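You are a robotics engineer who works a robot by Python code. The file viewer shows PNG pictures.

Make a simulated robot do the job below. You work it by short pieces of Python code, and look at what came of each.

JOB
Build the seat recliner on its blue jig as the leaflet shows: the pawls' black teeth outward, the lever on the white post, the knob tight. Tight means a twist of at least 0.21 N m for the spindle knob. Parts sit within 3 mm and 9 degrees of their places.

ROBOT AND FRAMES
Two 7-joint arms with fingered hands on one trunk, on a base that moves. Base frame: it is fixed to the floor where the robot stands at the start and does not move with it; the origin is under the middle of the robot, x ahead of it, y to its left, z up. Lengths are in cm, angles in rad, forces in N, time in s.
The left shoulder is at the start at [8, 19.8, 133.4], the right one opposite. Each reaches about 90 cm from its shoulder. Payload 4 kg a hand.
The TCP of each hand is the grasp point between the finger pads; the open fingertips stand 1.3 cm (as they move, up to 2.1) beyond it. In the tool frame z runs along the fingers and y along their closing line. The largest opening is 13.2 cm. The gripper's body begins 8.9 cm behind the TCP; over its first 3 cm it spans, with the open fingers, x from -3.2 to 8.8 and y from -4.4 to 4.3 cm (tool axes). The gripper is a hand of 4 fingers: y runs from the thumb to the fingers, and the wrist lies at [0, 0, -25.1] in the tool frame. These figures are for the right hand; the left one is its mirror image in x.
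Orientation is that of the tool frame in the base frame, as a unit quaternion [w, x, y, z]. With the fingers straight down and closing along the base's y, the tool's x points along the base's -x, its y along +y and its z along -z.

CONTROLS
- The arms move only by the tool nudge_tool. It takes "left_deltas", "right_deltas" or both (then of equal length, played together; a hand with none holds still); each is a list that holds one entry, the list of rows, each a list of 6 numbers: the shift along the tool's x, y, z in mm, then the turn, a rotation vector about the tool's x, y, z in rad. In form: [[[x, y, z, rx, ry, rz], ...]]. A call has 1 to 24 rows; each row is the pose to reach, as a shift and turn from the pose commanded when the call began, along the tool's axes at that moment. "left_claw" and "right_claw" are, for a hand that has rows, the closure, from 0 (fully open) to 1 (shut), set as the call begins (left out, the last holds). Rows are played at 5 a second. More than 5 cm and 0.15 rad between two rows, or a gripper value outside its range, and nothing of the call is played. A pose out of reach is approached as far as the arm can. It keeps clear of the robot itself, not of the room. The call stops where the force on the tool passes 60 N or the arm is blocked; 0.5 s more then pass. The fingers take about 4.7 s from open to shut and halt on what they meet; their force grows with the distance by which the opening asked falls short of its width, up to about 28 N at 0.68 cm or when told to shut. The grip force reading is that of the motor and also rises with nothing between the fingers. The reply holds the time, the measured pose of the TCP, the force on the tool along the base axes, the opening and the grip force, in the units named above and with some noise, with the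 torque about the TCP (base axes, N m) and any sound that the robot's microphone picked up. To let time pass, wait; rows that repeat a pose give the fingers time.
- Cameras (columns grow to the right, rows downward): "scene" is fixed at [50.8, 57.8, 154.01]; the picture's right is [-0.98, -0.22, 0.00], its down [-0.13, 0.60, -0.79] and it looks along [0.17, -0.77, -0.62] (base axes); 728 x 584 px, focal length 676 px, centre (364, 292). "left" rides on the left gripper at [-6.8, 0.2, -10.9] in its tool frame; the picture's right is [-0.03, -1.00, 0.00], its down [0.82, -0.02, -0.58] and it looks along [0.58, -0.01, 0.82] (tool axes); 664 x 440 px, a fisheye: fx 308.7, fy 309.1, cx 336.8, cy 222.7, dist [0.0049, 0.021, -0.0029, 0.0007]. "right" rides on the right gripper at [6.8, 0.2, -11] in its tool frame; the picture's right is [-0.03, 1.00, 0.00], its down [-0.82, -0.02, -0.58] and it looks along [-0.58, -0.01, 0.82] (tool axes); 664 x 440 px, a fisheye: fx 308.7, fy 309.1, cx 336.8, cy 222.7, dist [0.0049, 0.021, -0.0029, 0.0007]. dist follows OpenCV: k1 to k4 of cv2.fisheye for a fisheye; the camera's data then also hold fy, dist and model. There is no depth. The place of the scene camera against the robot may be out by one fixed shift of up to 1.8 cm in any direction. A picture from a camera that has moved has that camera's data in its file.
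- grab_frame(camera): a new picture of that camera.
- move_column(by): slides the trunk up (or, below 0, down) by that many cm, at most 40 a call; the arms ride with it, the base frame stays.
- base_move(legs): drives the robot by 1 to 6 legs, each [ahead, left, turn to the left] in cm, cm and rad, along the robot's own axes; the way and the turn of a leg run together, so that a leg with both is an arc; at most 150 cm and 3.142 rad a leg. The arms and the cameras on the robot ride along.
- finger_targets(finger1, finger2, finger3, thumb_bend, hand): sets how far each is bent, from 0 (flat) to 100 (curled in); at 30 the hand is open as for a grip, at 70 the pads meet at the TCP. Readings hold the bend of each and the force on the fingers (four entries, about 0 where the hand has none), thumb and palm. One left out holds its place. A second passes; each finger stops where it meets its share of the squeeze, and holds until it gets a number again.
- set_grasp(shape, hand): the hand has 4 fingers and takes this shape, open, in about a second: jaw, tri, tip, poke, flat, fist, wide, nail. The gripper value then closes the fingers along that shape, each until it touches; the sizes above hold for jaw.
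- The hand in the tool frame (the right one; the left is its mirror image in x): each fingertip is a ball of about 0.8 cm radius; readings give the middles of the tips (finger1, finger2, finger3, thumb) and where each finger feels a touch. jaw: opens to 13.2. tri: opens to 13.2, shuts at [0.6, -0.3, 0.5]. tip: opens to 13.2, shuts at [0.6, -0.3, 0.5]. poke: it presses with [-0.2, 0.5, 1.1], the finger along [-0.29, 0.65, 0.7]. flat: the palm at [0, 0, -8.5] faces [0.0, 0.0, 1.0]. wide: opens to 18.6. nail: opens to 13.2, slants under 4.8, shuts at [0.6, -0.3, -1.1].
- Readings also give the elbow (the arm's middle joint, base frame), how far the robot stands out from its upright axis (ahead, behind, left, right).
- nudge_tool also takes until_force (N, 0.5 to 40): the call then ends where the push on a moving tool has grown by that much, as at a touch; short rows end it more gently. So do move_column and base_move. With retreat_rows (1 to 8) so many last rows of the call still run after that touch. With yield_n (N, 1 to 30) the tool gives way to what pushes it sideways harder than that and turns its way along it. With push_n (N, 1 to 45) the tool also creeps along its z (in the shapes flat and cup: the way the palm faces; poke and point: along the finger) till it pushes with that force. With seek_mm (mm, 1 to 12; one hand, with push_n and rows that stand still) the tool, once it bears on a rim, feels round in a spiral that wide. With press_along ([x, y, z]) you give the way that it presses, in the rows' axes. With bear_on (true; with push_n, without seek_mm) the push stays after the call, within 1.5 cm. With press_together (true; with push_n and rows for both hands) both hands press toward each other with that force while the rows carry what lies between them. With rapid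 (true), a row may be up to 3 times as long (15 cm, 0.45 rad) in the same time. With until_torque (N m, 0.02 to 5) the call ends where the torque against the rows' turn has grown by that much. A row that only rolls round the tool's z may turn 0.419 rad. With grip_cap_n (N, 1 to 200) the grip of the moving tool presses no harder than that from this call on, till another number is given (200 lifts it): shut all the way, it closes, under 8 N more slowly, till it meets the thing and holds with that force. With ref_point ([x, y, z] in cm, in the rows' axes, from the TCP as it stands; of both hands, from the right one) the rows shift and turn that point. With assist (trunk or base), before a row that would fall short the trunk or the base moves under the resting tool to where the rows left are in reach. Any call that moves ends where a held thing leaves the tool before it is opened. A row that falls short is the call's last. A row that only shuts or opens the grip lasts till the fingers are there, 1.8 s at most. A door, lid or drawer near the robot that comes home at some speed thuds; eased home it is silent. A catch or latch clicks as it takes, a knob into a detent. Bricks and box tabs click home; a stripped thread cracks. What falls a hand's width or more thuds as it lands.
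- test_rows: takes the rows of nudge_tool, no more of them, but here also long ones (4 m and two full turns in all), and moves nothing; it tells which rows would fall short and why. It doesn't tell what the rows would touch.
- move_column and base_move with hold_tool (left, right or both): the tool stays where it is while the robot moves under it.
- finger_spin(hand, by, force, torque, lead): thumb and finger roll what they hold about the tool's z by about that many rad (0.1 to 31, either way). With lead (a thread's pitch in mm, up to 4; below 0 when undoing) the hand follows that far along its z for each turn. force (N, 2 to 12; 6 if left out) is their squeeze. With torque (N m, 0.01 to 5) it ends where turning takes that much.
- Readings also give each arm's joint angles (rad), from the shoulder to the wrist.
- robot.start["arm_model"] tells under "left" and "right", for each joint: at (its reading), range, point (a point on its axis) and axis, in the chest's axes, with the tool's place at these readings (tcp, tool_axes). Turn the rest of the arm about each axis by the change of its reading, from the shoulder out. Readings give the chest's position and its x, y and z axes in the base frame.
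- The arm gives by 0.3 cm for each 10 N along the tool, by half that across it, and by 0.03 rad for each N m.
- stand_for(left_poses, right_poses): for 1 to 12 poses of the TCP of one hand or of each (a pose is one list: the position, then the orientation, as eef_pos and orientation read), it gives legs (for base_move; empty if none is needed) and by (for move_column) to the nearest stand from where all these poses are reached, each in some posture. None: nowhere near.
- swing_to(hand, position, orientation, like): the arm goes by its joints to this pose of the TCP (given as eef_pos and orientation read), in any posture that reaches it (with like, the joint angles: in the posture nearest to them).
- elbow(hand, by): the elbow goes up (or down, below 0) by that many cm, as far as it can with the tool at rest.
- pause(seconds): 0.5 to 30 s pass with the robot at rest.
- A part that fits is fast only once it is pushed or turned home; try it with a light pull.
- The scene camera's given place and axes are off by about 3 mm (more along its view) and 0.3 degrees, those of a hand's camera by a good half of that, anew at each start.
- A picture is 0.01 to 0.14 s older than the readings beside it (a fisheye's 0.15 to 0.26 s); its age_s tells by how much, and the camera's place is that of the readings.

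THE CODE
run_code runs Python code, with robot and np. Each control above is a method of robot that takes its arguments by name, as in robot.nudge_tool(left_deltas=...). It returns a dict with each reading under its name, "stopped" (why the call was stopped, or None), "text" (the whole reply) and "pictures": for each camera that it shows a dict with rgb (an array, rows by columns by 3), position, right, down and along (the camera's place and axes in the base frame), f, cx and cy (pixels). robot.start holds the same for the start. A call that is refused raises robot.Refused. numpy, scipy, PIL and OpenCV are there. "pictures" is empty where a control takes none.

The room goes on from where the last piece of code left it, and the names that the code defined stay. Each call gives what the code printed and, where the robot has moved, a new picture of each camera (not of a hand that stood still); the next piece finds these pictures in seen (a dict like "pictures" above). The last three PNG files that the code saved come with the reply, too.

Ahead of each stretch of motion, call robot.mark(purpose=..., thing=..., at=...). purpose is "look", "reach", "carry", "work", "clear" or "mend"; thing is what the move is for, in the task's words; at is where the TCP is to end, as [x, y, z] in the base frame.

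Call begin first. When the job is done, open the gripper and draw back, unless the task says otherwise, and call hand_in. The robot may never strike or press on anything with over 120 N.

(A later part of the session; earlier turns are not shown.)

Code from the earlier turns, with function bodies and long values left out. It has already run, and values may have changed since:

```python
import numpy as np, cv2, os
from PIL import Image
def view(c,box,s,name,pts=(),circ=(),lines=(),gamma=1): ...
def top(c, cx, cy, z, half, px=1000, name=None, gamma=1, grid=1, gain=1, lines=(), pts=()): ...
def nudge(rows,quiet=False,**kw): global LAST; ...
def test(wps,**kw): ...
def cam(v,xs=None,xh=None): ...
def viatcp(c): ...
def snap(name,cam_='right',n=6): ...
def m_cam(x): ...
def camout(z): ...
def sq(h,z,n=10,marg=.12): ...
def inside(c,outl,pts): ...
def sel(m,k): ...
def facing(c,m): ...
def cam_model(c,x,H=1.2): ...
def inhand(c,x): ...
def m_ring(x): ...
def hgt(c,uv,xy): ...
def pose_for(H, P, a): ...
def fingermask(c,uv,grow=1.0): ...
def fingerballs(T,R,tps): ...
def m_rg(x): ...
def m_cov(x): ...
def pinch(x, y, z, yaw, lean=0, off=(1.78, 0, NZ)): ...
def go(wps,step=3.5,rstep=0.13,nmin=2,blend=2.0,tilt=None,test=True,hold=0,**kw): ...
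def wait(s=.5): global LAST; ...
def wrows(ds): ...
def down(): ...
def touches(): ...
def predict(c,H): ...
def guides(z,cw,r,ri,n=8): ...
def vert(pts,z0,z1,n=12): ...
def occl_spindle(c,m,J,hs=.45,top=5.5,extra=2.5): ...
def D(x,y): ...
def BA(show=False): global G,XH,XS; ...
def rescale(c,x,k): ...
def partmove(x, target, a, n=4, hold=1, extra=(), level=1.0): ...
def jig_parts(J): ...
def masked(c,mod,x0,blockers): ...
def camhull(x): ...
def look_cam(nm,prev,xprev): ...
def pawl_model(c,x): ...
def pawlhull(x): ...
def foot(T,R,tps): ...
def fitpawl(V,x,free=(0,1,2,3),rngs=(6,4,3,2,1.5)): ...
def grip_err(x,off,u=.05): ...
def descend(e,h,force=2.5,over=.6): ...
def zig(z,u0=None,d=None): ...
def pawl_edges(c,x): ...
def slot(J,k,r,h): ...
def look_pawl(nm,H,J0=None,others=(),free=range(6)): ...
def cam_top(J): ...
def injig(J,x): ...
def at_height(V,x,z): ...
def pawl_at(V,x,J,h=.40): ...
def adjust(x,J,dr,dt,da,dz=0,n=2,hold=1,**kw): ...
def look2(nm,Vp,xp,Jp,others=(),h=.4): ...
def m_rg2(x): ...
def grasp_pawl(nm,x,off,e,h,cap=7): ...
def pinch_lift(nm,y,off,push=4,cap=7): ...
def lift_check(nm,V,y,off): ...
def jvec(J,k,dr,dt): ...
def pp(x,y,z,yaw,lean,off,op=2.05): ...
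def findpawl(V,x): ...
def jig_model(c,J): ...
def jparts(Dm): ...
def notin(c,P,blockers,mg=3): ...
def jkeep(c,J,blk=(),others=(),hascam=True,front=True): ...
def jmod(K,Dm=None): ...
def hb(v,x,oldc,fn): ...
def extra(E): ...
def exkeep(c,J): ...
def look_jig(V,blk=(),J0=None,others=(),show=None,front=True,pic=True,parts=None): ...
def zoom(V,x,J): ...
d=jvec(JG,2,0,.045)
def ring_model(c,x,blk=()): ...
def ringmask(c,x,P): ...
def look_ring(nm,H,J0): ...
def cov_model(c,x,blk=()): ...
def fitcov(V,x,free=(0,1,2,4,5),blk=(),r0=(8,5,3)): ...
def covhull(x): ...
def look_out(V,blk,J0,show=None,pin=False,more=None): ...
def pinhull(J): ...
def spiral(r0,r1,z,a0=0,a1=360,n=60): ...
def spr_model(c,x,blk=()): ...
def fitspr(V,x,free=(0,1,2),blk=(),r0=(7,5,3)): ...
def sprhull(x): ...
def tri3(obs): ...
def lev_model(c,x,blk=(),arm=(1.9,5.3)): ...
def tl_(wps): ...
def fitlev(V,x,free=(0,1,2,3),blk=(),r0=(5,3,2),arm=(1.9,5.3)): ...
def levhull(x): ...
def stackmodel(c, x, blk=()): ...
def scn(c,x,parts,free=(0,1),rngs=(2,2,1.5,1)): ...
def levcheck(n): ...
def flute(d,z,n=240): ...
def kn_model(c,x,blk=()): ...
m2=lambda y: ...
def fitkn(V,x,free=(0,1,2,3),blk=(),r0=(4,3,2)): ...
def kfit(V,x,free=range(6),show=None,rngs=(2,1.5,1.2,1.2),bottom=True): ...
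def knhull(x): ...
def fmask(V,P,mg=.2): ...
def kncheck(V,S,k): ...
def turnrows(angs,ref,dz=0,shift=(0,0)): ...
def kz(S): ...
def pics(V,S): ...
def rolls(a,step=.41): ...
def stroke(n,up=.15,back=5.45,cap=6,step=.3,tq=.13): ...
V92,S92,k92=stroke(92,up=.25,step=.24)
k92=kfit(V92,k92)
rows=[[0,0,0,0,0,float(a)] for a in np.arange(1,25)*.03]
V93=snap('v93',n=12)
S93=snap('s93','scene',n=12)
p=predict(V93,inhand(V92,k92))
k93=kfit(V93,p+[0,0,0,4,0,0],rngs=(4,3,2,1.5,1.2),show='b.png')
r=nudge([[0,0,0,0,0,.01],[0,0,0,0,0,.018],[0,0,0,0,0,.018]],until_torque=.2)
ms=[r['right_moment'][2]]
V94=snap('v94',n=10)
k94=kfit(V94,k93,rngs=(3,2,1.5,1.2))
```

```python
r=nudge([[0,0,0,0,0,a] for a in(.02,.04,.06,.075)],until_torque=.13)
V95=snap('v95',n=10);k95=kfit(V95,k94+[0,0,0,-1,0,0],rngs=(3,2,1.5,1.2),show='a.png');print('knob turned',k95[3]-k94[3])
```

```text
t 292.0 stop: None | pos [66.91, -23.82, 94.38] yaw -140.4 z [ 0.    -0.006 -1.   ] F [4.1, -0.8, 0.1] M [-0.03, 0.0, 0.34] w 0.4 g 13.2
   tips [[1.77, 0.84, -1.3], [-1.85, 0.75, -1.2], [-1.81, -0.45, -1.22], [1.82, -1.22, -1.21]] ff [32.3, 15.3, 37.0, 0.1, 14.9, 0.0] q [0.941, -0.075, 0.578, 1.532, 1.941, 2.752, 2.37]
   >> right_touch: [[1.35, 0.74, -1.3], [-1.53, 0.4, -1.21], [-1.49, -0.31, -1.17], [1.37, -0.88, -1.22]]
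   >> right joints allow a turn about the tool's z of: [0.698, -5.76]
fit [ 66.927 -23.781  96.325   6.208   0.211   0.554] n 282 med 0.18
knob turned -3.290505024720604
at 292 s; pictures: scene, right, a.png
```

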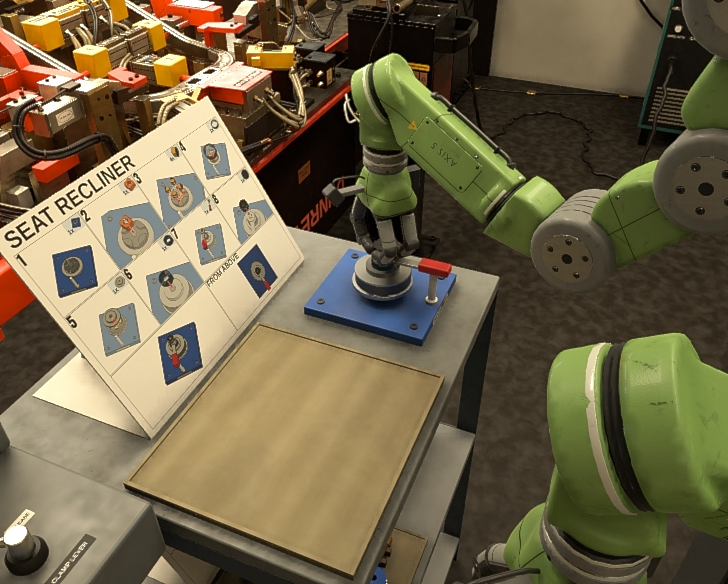

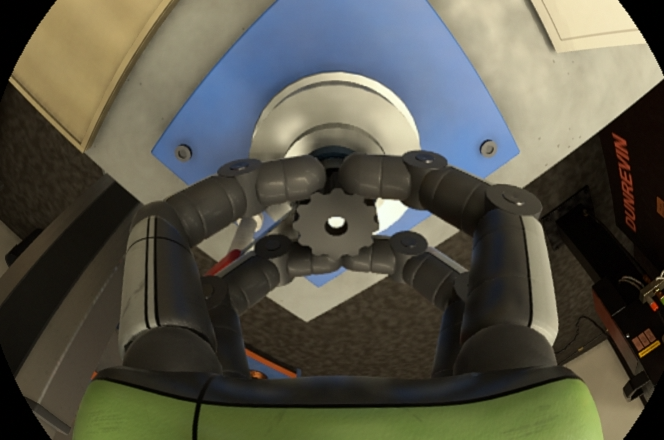

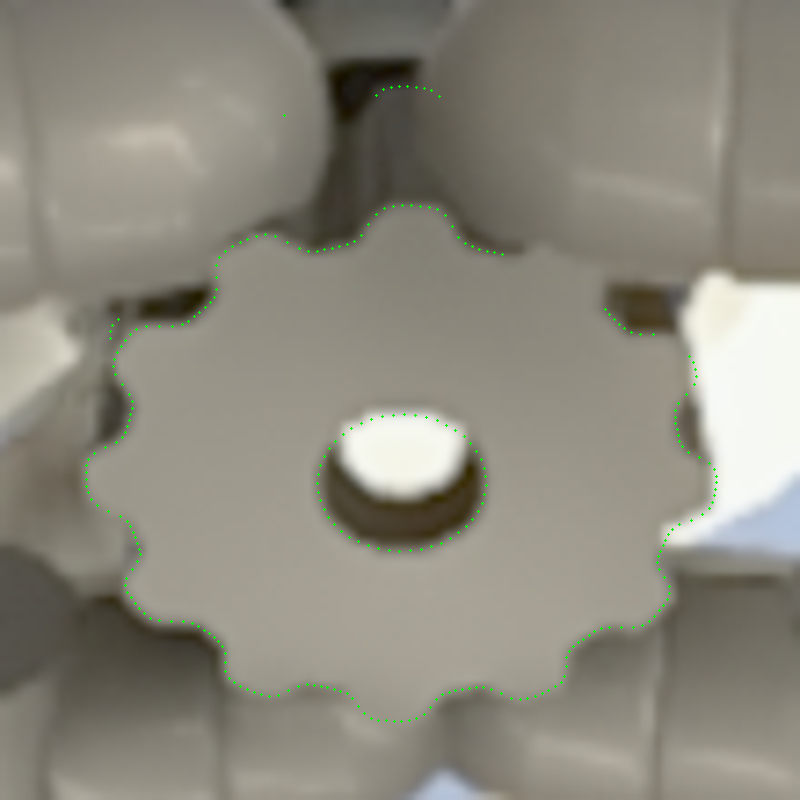

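```python
robot.mark(purpose='clear',thing='spindle knob',at=[66.9,-23.8,99.0])
r=nudge(wrows([(0,0,0)]*3+[(0,0,.05),(0,0,.4),(0,0,1.4),(0,0,2.8),(0,0,4.0),(0,0,4.6)]),right_claw=.76)
V96=snap('v96',n=10);k96=kfit(V96,np.r_[k95[:4],0,0],rngs=(5,4,3,2,1.5,1.2),show='a.png')
for wp in([(66.5,-25,103,-130),(63,-33,108,-90)],[(66.5,-25,103,-130),(64,-31,107,-100)],[(66.9,-24,106,-110)]):print(test(wp))
```

```text
t 295.2 stop: None | pos [66.91, -23.69, 98.87] yaw -141.1 z [-0.001 -0.004 -1.   ] F [-0.4, -0.5, 0.3] M [-0.04, 0.03, -0.01] w 3.24 g 0.2
   tips [[1.81, 2.32, -1.13], [-1.8, 2.41, -1.13], [-1.87, -2.43, -1.07], [1.82, -2.34, -1.12]] ff [0.0, 0.0, 0.0, 0.0, 0.0, 0.1] q [0.939, -0.241, 1.011, 1.288, 1.862, 2.838, 2.307]
   >> right joints allow a turn about the tool's z of: [0.698, -5.76]
fit [ 66.838 -23.698  96.077   7.005   0.406   0.578] n 330 med 0.18
ok
ok
ok
at 295 s; pictures: scene, right, a.png
```

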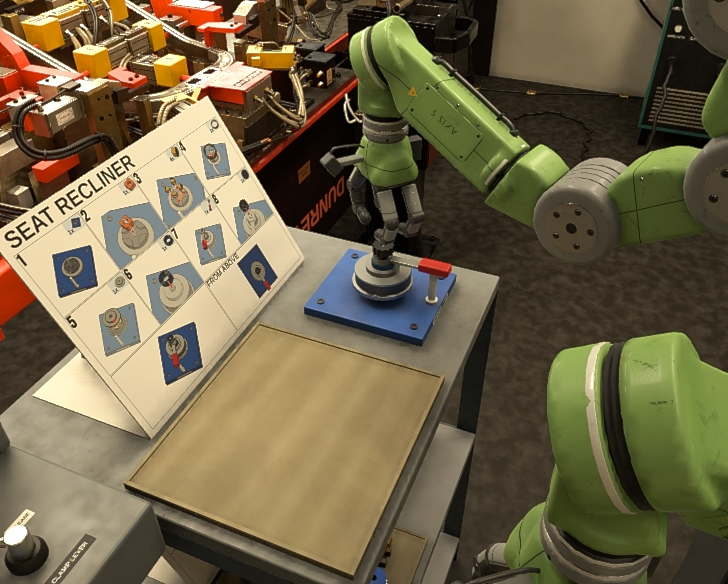

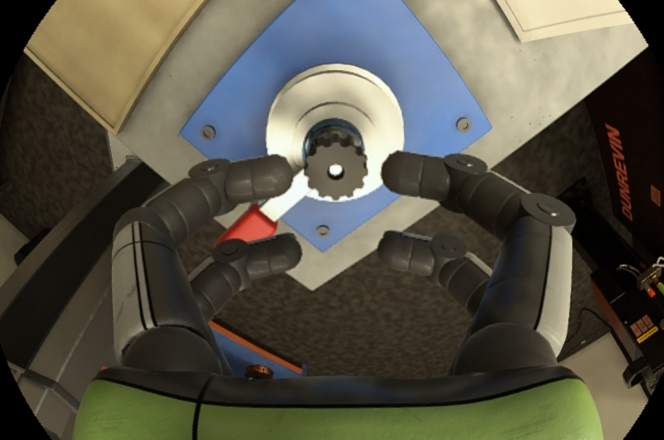

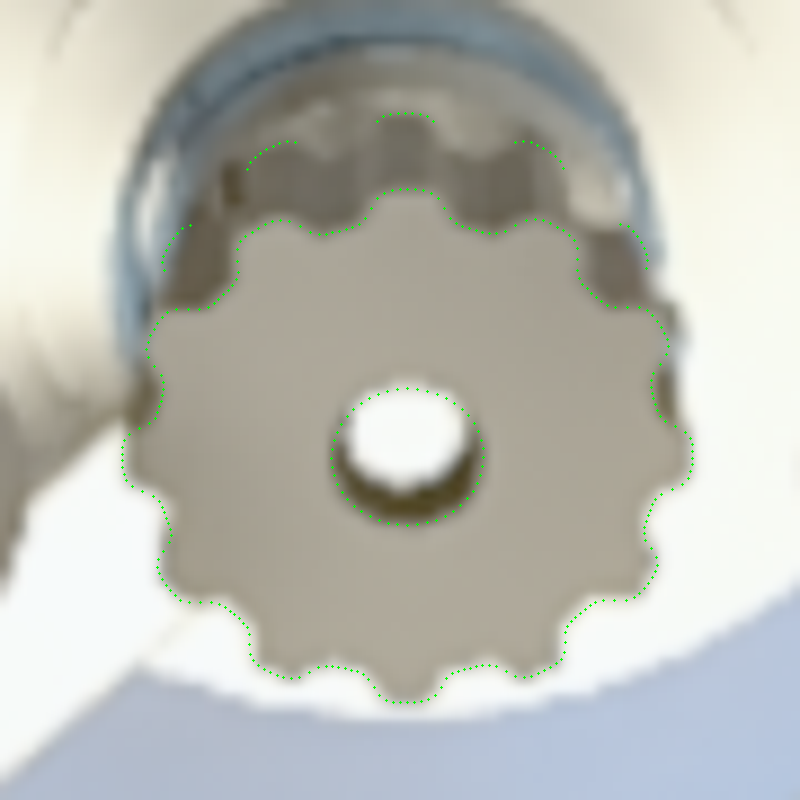

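```python
robot.mark(purpose='clear',thing='seat recliner',at=[64,-31,109])
r=go([(66.5,-25,103,-130),(64,-31,109,-90)],step=2,rstep=.1,right_claw=0.0)
V97=snap('v97',n=10);S97=snap('s97','scene',n=16)
view(S97,(325,225,470,320),9,'a.png',gamma=.6)
top(V97,64.5,-23.3,94.5,10,900,'b.png',gamma=.8,grid=2)
S0=cam('s1');d=np.abs(S97['rgb'].astype(float)-np.asarray(robot.start['pictures']['scene']['rgb']).astype(float)).max(2)
Image.fromarray((d*3).clip(0,255).astype(np.uint8)).save('c.png')
```

```text
Traceback (most recent call last):
  File "code136", line 2, in <module>
    r=go([(66.5,-25,103,-130),(64,-31,109,-90)],step=2,rstep=.1,right_claw=0.0)
  File "code32", line 5, in go
    if 'right hand would fall short' in t: raise RuntimeError(t['text'])
                                           ^^^^^^^^^^^^^^^^^^^^^^^^^^^^^
RuntimeError: right hand would fall short: row 10, 11 (row 10: joint 3, 6 at its end (1 is at the shoulder); short by 0.6 cm and 0.035 rad; no clear posture reaches the last pose from here; it does with the base 7.1 cm ahead and 7.1 to the left; it does with the tool turned by [0.192, -0.192, 0.0] rad about the base axes; with assist the robot looks for a place from which the rows are in reach)
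right fingertips at the last pose, as now bent (base frame): [[66.3, -29.2, 110.2], [66.3, -32.8, 110.3], [61.5, -32.8, 110.2], [61.5, -29.2, 110.2]]
at 295 s; pictures: scene
```

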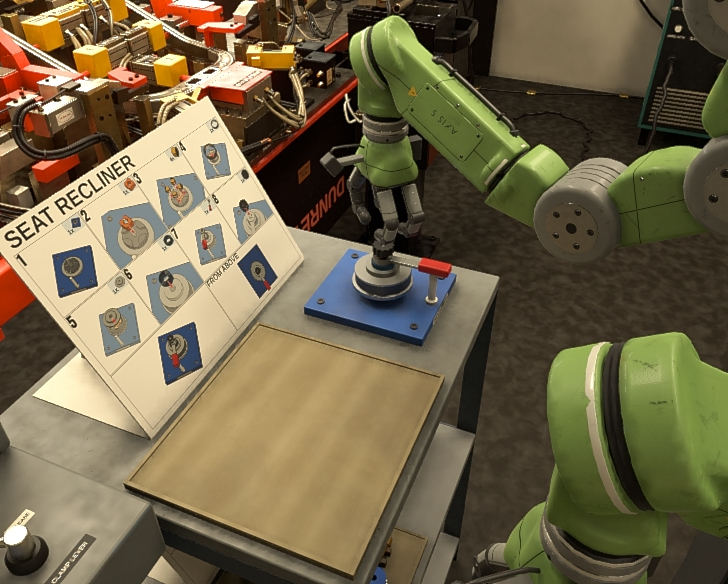

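```python
robot.mark(purpose='clear',thing='seat recliner',at=[64,-31,107])
r=go([(66.5,-25,103,-130),(64,-31,107,-100)],step=2,rstep=.1,right_claw=0.0)
V97=snap('v97',n=10);S97=snap('s97','scene',n=16)
view(S97,(325,225,470,320),9,'a.png',gamma=.6)
top(V97,64.5,-23.3,94.5,10,900,'b.png',gamma=.8,grid=2)
d=np.abs(np.asarray(S97['rgb']).astype(float)-np.asarray(robot.start['pictures']['scene']['rgb']).astype(float)).max(2)
Image.fromarray((d*3).clip(0,255).astype(np.uint8)).save('c.png')
```

```text
t 297.4 stop: None | pos [63.92, -30.97, 107.21] yaw -100.0 z [ 0.007 -0.002 -1.   ] F [0.2, -0.1, 1.0] M [-0.02, 0.01, 0.01] w 13.08 g 0.0
   tips [[1.78, 7.37, 0.48], [-1.81, 7.45, 0.42], [-1.82, -7.4, 0.48], [1.85, -7.37, 0.53]] ff [0.0, 0.1, 0.1, 0.0, 0.0, 0.0] q [1.14, -0.344, 1.609, 0.787, 1.904, 2.801, 1.424]
   >> right joints allow a turn about the tool's z of: [1.571, -4.363]
at 297 s; pictures: scene, right, a.png, b.png, c.png
```

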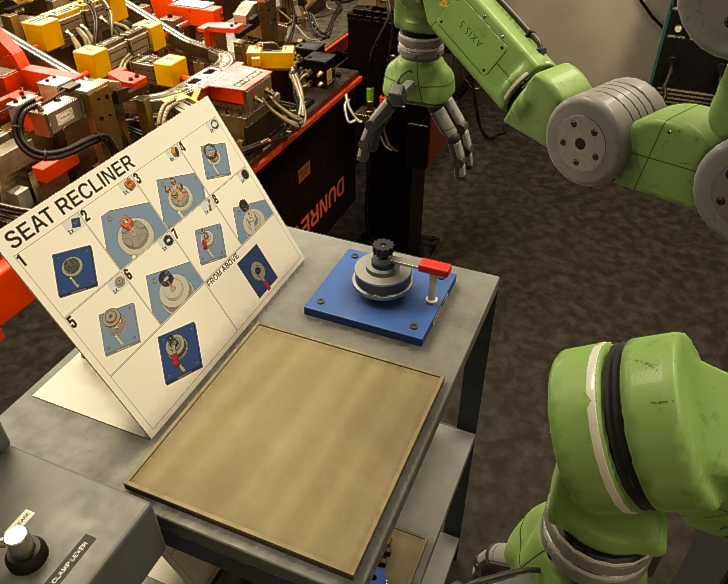

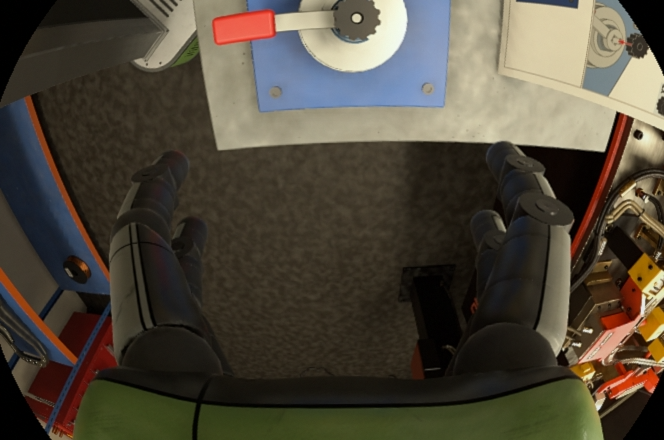

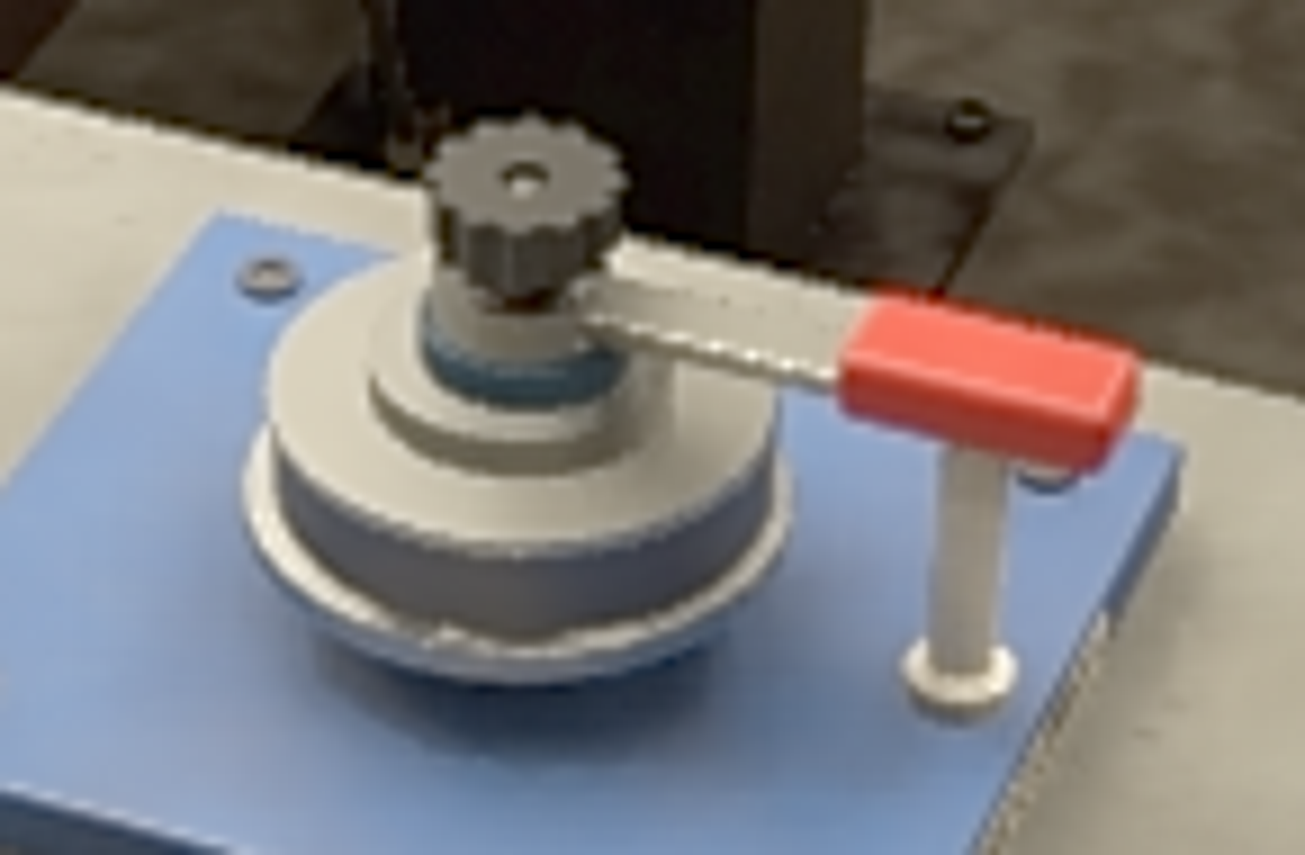

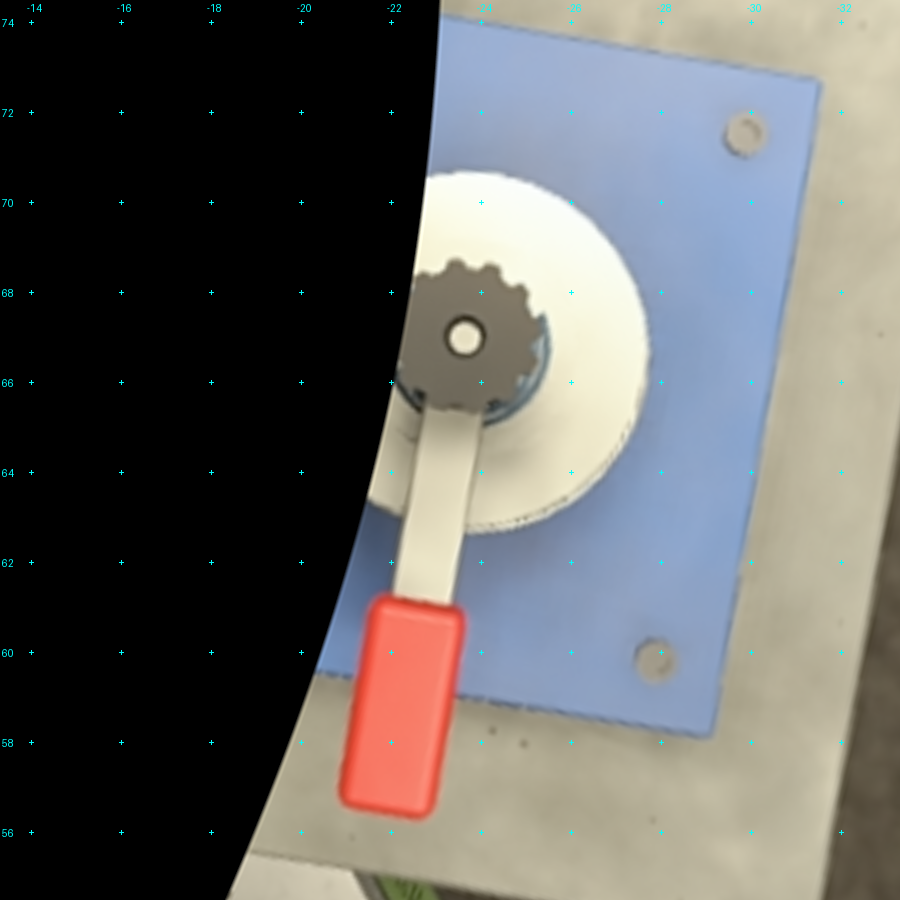

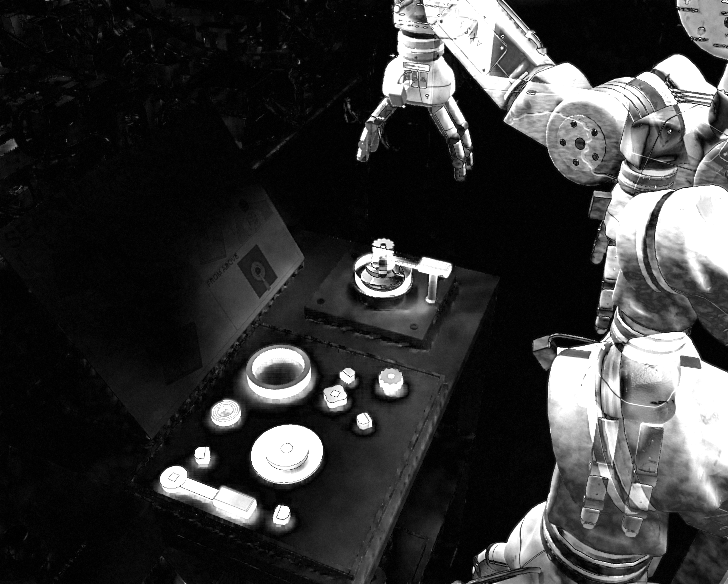

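Request:
hand_in()

```text
Handed in.
```

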